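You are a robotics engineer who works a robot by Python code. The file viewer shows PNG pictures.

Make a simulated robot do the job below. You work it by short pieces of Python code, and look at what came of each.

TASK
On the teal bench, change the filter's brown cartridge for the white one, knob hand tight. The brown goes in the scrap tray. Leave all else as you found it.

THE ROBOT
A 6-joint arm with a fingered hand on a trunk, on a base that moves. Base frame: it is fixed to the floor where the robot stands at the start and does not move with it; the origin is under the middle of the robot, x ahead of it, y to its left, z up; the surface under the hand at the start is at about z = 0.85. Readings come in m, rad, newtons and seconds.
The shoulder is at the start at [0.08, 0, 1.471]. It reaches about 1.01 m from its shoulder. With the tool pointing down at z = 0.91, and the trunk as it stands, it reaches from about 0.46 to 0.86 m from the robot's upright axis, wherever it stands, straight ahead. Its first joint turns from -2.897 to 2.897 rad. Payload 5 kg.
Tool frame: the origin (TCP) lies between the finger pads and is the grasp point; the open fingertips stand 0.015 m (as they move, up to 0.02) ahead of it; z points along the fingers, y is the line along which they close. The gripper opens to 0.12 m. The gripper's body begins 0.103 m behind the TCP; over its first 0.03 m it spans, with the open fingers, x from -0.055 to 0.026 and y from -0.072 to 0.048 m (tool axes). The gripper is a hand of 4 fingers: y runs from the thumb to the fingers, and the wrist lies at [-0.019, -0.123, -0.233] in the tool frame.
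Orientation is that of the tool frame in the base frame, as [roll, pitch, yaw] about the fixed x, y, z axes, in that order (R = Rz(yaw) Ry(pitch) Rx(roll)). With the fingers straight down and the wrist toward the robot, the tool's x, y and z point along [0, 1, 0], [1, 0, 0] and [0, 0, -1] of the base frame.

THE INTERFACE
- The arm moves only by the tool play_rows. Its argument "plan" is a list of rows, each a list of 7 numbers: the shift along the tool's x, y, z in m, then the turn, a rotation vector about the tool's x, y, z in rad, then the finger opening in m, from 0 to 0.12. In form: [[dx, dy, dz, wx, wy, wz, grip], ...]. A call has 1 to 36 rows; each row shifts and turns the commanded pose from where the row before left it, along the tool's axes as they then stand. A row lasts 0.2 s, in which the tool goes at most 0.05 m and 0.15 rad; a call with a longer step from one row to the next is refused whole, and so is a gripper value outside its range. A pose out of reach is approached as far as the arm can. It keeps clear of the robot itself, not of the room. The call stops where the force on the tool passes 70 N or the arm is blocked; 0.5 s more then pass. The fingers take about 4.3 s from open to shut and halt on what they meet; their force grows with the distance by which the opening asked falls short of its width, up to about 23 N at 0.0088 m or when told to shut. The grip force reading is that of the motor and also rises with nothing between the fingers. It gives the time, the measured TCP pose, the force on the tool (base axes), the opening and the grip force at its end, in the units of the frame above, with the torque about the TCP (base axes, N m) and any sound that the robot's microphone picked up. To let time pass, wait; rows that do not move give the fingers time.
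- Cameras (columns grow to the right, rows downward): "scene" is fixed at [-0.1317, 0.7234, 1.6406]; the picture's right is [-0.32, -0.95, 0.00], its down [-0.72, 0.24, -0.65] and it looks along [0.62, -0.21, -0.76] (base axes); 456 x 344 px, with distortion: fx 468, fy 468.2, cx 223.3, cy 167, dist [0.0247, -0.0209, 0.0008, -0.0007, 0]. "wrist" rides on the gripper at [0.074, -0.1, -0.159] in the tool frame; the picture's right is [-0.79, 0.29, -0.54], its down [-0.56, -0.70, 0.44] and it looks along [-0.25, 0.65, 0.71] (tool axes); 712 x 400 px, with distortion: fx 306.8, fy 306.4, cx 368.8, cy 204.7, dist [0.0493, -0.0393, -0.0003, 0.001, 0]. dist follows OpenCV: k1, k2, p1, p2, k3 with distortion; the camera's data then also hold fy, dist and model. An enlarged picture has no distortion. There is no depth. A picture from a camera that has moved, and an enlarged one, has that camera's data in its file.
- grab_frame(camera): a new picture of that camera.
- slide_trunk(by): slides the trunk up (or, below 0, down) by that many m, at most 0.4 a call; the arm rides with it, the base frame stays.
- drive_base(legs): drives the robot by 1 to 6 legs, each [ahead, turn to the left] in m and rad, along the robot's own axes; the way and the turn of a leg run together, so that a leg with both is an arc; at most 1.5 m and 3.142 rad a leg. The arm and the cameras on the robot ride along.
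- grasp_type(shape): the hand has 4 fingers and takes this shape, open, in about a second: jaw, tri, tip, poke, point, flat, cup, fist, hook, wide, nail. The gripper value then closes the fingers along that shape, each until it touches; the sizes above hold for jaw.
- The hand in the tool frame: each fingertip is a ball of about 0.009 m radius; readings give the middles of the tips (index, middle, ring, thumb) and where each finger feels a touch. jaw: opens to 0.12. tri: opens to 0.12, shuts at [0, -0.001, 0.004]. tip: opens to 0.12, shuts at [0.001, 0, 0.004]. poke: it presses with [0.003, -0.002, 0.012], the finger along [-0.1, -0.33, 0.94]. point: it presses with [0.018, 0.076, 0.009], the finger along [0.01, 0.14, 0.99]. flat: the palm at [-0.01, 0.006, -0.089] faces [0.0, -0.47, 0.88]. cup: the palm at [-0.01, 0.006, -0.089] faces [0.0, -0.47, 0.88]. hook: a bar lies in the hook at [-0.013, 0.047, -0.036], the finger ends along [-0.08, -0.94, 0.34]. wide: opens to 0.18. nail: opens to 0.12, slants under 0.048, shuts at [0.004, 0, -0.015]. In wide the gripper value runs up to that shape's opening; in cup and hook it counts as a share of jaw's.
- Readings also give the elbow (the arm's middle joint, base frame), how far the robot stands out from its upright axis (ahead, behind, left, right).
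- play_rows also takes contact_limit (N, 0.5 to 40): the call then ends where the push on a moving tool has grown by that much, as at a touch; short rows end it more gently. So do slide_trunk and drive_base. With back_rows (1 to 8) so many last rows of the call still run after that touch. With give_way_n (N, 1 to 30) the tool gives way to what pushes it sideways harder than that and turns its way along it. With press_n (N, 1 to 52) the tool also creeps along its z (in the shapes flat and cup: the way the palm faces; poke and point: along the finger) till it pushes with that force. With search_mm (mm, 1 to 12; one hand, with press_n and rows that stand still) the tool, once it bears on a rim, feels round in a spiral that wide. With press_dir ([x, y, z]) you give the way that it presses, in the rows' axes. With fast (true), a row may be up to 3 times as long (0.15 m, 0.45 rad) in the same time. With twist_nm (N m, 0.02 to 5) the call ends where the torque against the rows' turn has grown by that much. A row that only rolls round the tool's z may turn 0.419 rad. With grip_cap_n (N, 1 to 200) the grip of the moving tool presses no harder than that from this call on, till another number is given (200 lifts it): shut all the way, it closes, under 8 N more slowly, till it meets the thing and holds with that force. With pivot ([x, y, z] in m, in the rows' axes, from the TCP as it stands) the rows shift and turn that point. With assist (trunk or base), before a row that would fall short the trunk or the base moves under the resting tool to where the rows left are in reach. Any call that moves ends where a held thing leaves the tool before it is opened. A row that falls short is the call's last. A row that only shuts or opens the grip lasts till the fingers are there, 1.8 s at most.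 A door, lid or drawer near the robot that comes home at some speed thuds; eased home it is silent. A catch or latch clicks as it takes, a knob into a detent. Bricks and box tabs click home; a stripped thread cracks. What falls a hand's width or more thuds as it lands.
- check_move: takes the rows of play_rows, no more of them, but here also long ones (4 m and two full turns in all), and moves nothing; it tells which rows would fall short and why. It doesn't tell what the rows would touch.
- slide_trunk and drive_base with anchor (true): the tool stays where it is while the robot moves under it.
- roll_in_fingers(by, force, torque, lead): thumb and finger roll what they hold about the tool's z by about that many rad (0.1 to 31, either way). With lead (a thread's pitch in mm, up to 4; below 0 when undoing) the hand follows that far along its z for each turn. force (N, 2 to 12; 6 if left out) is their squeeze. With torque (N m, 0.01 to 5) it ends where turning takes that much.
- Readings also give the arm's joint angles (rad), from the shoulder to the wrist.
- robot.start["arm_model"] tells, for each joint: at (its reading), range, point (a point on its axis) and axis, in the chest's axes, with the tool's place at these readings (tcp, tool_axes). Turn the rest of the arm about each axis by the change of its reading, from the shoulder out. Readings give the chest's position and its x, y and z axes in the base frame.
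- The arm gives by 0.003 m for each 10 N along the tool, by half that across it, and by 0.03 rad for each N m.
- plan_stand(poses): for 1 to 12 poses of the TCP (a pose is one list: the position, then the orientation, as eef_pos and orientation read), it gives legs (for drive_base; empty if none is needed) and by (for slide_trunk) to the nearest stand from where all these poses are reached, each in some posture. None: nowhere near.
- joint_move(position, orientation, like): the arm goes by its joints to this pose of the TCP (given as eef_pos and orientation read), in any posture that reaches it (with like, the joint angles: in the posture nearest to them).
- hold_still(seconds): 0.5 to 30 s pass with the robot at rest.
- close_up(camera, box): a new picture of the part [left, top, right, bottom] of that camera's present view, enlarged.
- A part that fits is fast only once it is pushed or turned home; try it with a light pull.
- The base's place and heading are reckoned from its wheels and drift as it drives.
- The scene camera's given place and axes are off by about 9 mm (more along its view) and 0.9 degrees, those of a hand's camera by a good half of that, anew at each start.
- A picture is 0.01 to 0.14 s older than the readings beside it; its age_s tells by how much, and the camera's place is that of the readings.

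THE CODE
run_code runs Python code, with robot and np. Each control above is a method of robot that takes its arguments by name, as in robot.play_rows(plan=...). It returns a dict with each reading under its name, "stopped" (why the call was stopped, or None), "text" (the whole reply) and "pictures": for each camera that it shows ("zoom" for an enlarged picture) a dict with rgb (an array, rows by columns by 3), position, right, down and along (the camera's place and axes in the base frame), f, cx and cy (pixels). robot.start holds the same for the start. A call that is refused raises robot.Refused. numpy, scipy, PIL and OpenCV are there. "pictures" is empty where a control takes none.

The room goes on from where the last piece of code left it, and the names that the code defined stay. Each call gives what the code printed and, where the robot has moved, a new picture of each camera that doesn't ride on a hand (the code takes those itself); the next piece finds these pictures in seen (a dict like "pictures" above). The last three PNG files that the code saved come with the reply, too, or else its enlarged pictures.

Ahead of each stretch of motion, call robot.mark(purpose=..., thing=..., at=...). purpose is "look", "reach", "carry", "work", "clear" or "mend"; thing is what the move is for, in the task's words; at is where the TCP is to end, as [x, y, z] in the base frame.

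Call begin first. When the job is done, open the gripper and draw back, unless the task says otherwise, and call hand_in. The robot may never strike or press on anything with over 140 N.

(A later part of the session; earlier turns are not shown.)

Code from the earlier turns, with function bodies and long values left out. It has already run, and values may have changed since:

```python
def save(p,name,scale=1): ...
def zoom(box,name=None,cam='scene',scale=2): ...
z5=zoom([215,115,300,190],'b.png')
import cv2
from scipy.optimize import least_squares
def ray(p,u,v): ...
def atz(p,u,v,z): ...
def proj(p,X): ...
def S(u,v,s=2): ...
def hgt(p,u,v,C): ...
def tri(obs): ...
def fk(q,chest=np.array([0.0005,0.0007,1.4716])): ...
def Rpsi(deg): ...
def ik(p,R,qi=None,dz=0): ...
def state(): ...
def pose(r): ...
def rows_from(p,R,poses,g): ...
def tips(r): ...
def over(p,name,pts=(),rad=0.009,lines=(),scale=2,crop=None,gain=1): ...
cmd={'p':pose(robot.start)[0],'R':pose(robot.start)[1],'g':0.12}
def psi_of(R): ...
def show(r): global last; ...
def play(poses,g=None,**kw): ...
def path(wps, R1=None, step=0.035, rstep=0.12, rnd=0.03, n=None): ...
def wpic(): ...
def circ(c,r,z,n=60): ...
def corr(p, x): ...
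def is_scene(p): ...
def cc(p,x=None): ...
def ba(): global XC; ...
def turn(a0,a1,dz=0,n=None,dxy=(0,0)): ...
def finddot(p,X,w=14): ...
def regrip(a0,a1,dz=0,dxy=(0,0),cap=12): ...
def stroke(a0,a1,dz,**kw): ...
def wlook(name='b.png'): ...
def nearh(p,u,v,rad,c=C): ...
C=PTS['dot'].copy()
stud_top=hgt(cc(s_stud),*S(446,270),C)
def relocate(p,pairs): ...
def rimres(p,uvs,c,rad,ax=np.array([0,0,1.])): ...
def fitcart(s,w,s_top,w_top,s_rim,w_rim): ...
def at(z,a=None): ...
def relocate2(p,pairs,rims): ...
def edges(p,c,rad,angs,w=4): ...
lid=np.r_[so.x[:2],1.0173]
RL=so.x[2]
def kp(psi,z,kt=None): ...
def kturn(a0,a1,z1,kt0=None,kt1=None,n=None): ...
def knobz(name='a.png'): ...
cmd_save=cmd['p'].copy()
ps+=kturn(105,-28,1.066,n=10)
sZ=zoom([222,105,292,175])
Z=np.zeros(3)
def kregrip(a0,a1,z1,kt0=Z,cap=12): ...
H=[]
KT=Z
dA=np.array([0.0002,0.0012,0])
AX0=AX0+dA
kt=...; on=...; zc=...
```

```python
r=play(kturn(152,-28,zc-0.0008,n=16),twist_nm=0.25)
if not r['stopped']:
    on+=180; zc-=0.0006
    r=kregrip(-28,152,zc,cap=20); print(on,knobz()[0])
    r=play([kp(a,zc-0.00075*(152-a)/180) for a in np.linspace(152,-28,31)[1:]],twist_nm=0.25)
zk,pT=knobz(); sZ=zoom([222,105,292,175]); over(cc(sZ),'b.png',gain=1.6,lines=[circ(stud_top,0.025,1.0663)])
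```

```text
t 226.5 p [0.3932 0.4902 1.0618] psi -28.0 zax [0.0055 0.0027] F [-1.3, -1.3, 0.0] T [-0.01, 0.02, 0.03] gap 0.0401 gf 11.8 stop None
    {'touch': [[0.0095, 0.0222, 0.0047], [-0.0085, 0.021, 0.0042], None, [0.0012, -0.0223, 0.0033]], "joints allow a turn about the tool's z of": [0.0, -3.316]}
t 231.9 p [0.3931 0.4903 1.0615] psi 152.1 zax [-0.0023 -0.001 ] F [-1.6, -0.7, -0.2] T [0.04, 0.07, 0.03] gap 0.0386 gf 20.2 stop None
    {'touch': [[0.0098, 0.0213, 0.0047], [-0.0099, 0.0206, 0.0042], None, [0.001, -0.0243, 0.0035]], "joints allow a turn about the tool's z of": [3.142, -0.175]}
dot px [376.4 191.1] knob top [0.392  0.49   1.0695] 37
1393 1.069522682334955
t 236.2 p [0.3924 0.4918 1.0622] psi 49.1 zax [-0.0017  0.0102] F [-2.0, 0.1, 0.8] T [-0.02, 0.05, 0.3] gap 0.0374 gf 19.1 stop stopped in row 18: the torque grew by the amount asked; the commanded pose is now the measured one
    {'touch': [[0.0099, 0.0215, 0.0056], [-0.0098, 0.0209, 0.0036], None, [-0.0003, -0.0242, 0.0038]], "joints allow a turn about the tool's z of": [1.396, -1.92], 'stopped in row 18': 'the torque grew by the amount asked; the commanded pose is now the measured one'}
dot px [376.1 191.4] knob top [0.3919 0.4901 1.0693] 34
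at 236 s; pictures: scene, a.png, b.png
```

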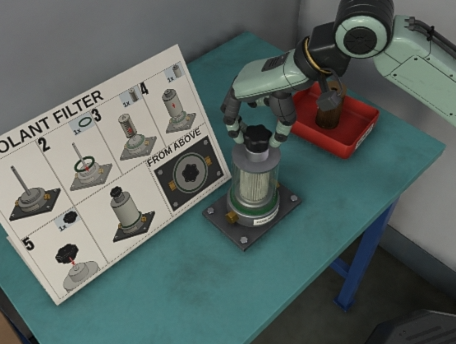

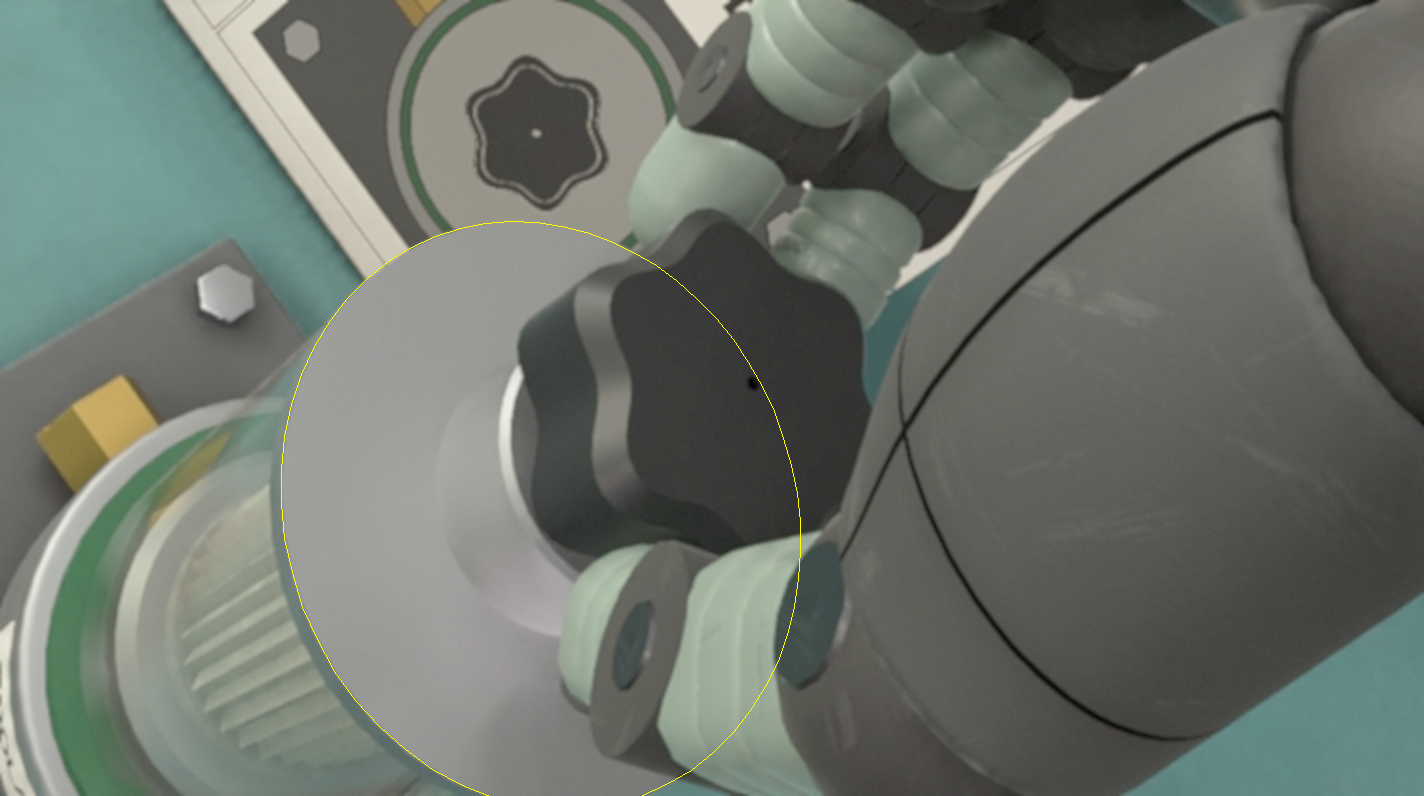

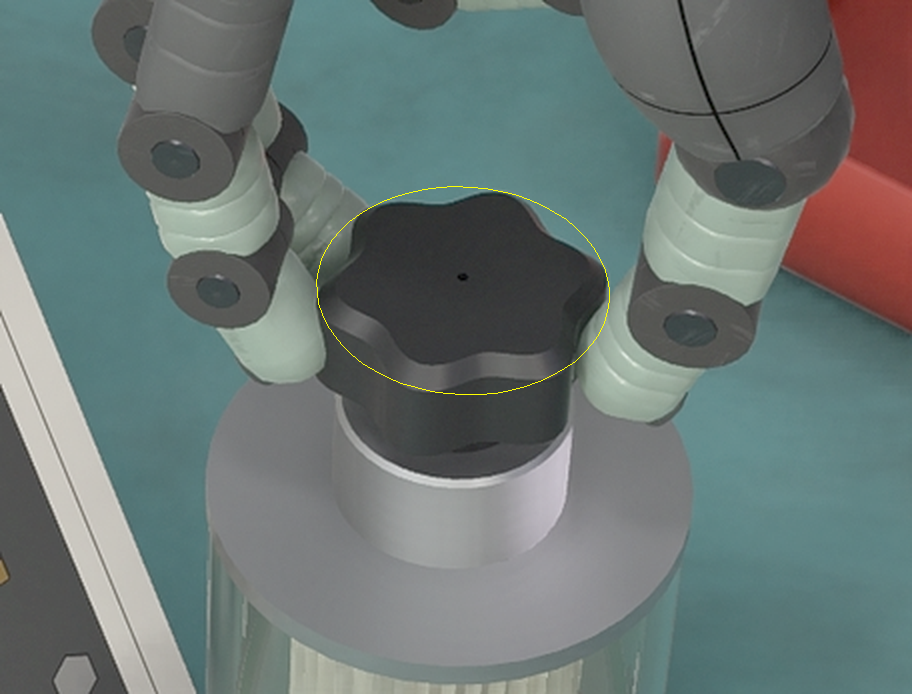

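```python
r=robot.play_rows(plan=[[0,0,0,0,0,0.03,0.026]]*9,twist_nm=0.28,grip_cap_n=200); show(r)
zk,pT=knobz(); sZ2=zoom([222,105,292,175]); over(cc(sZ2),'b.png',gain=1.6,lines=[circ(stud_top,0.025,1.0663)])
```

```text
t 239.4 p [0.391  0.4934 1.0616] psi 34.4 zax [-0.0041  0.0105] F [-1.8, 2.3, -0.2] T [-0.03, 0.0, 0.44] gap 0.0365 gf 22.6 stop None
    {'touch': [[0.0084, 0.0199, 0.0044], [-0.011, 0.0225, 0.0038], None, [0.0008, -0.0248, 0.003]], "joints allow a turn about the tool's z of": [1.222, -2.269]}
dot px [381.7 196.3] knob top [0.3919 0.4901 1.0692] 35
at 239 s; pictures: scene, a.png, b.png
```

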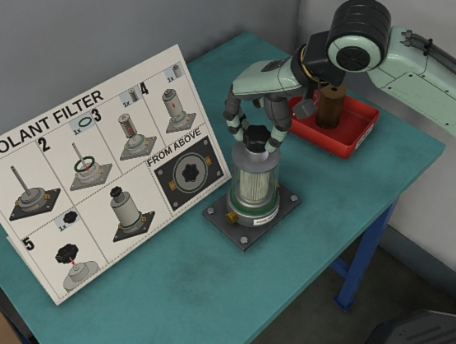

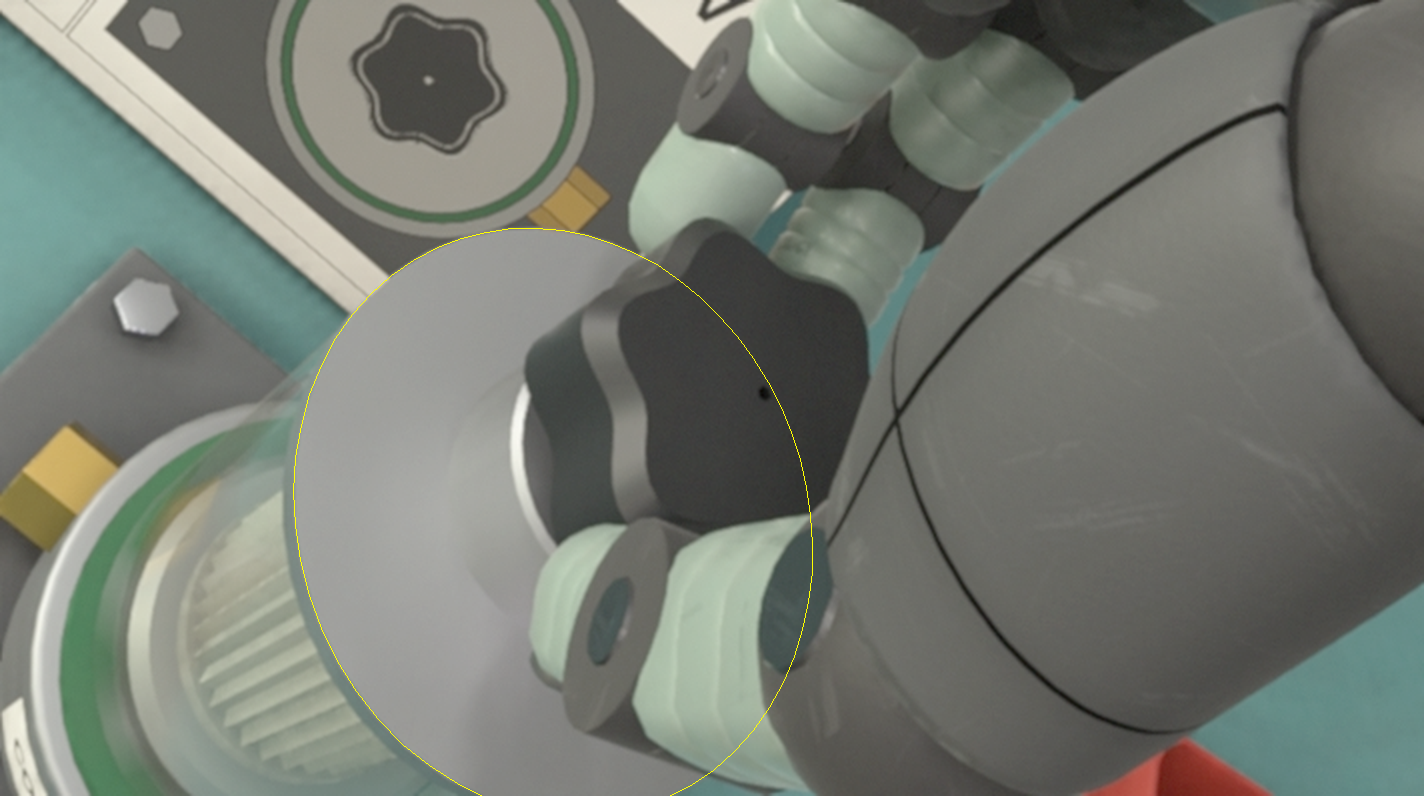

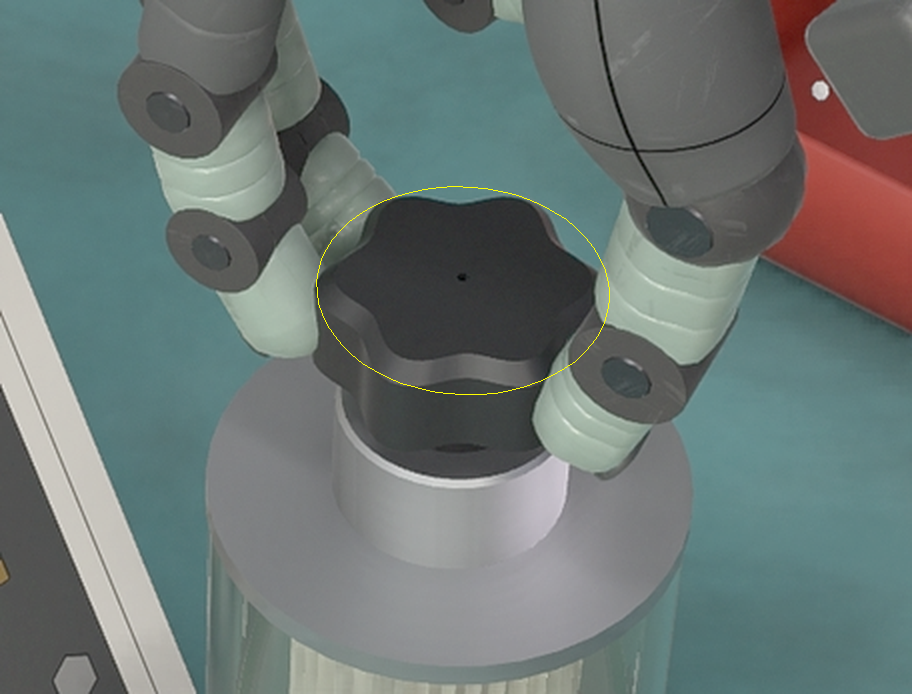

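```python
cmd['p'],cmd['R']=pose(last)
robot.mark(purpose='clear',thing='knob',at=[0.38,0.38,1.18])
r=play([(cmd['p'],cmd['R'])],g=0.072)
ps=path([cmd['p']+[0,0,0.065],[0.38,0.38,1.18]],Rpsi(40),rnd=0.025)
r=play(ps,g=np.linspace(0.076,0.11,len(ps)))
f1=zoom([190,115,320,255],'a.png'); f2=zoom([265,65,390,165],'b.png'); f3=zoom([215,180,295,240],'c.png')
f4=zoom([215,115,300,190]); uv=finddot(f4,C); print(uv,finddot(z5,C),hgt(cc(f4),*uv,C))
```

```text
t 241.0 p [0.3923 0.4918 1.0622] psi 33.6 zax [-0.0056  0.0095] F [-0.1, -0.1, 0.1] T [0.01, 0.0, 0.0] gap 0.0706 gf 0.0 stop None
    {'mean force': [-0.71, 0.96, -0.21], "joints allow a turn about the tool's z of": [1.222, -2.269]}
t 242.9 p [0.3814 0.3783 1.1801] psi 39.3 zax [0.0078 0.0025] F [-0.4, 0.1, -0.1] T [-0.01, -0.01, 0.02] gap 0.1078 gf 0.0 stop None
    {"joints allow a turn about the tool's z of": [0.524, -0.873]}
(np.float64(228.32394842462176), np.float64(82.66208955060104)) (np.float64(228.34487092194473), np.float64(82.18083018963718)) [0.392  0.4902 1.0691]
at 243 s; pictures: scene, a.png, b.png, c.png
```

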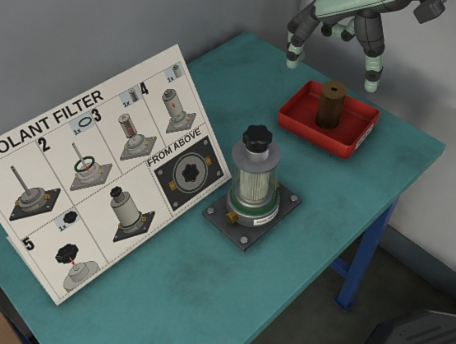

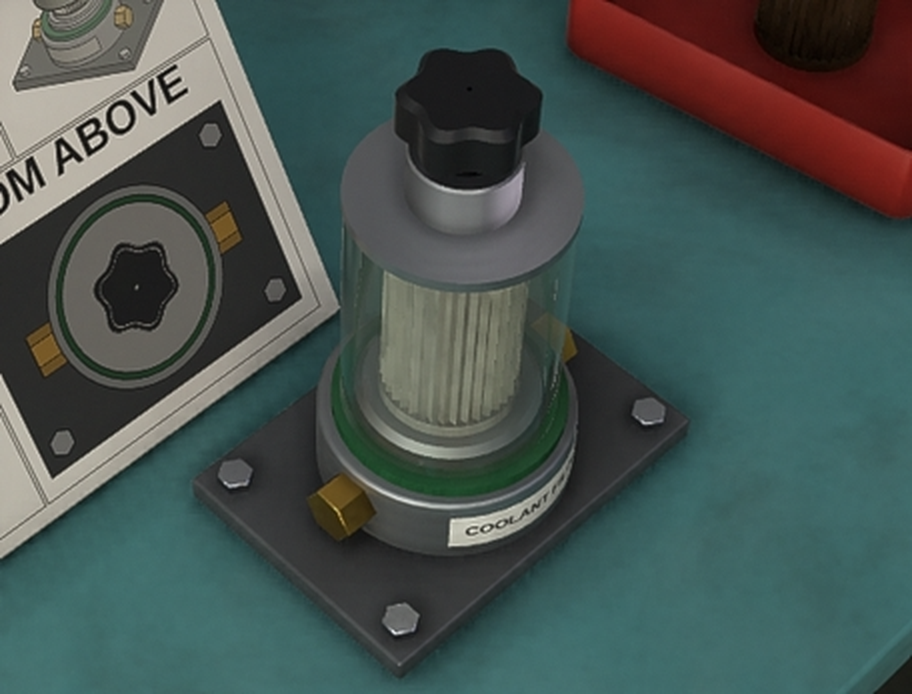

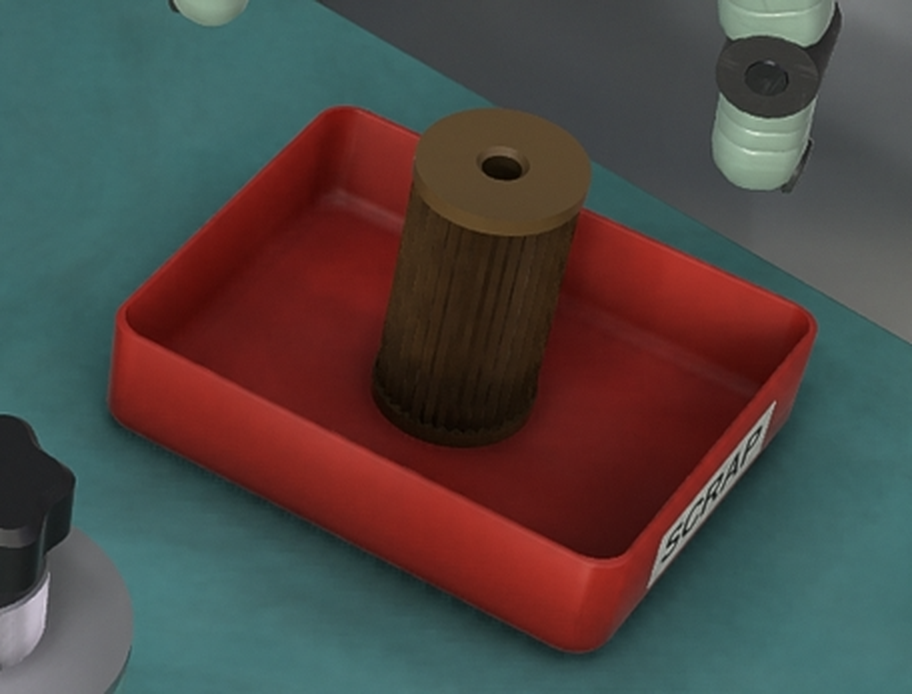

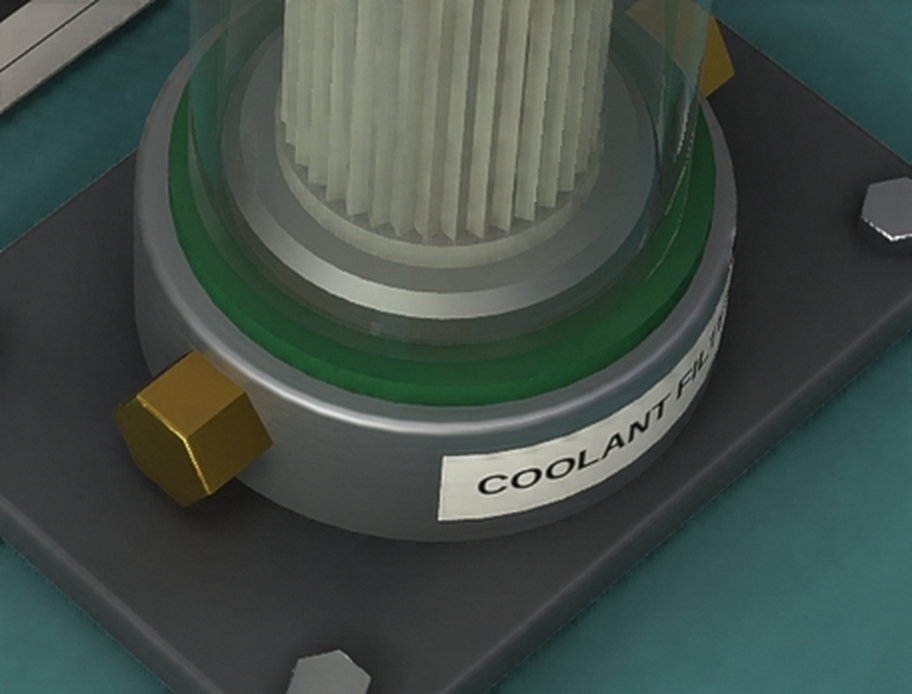

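Request:
hand_in()

```text
Handed in.
```

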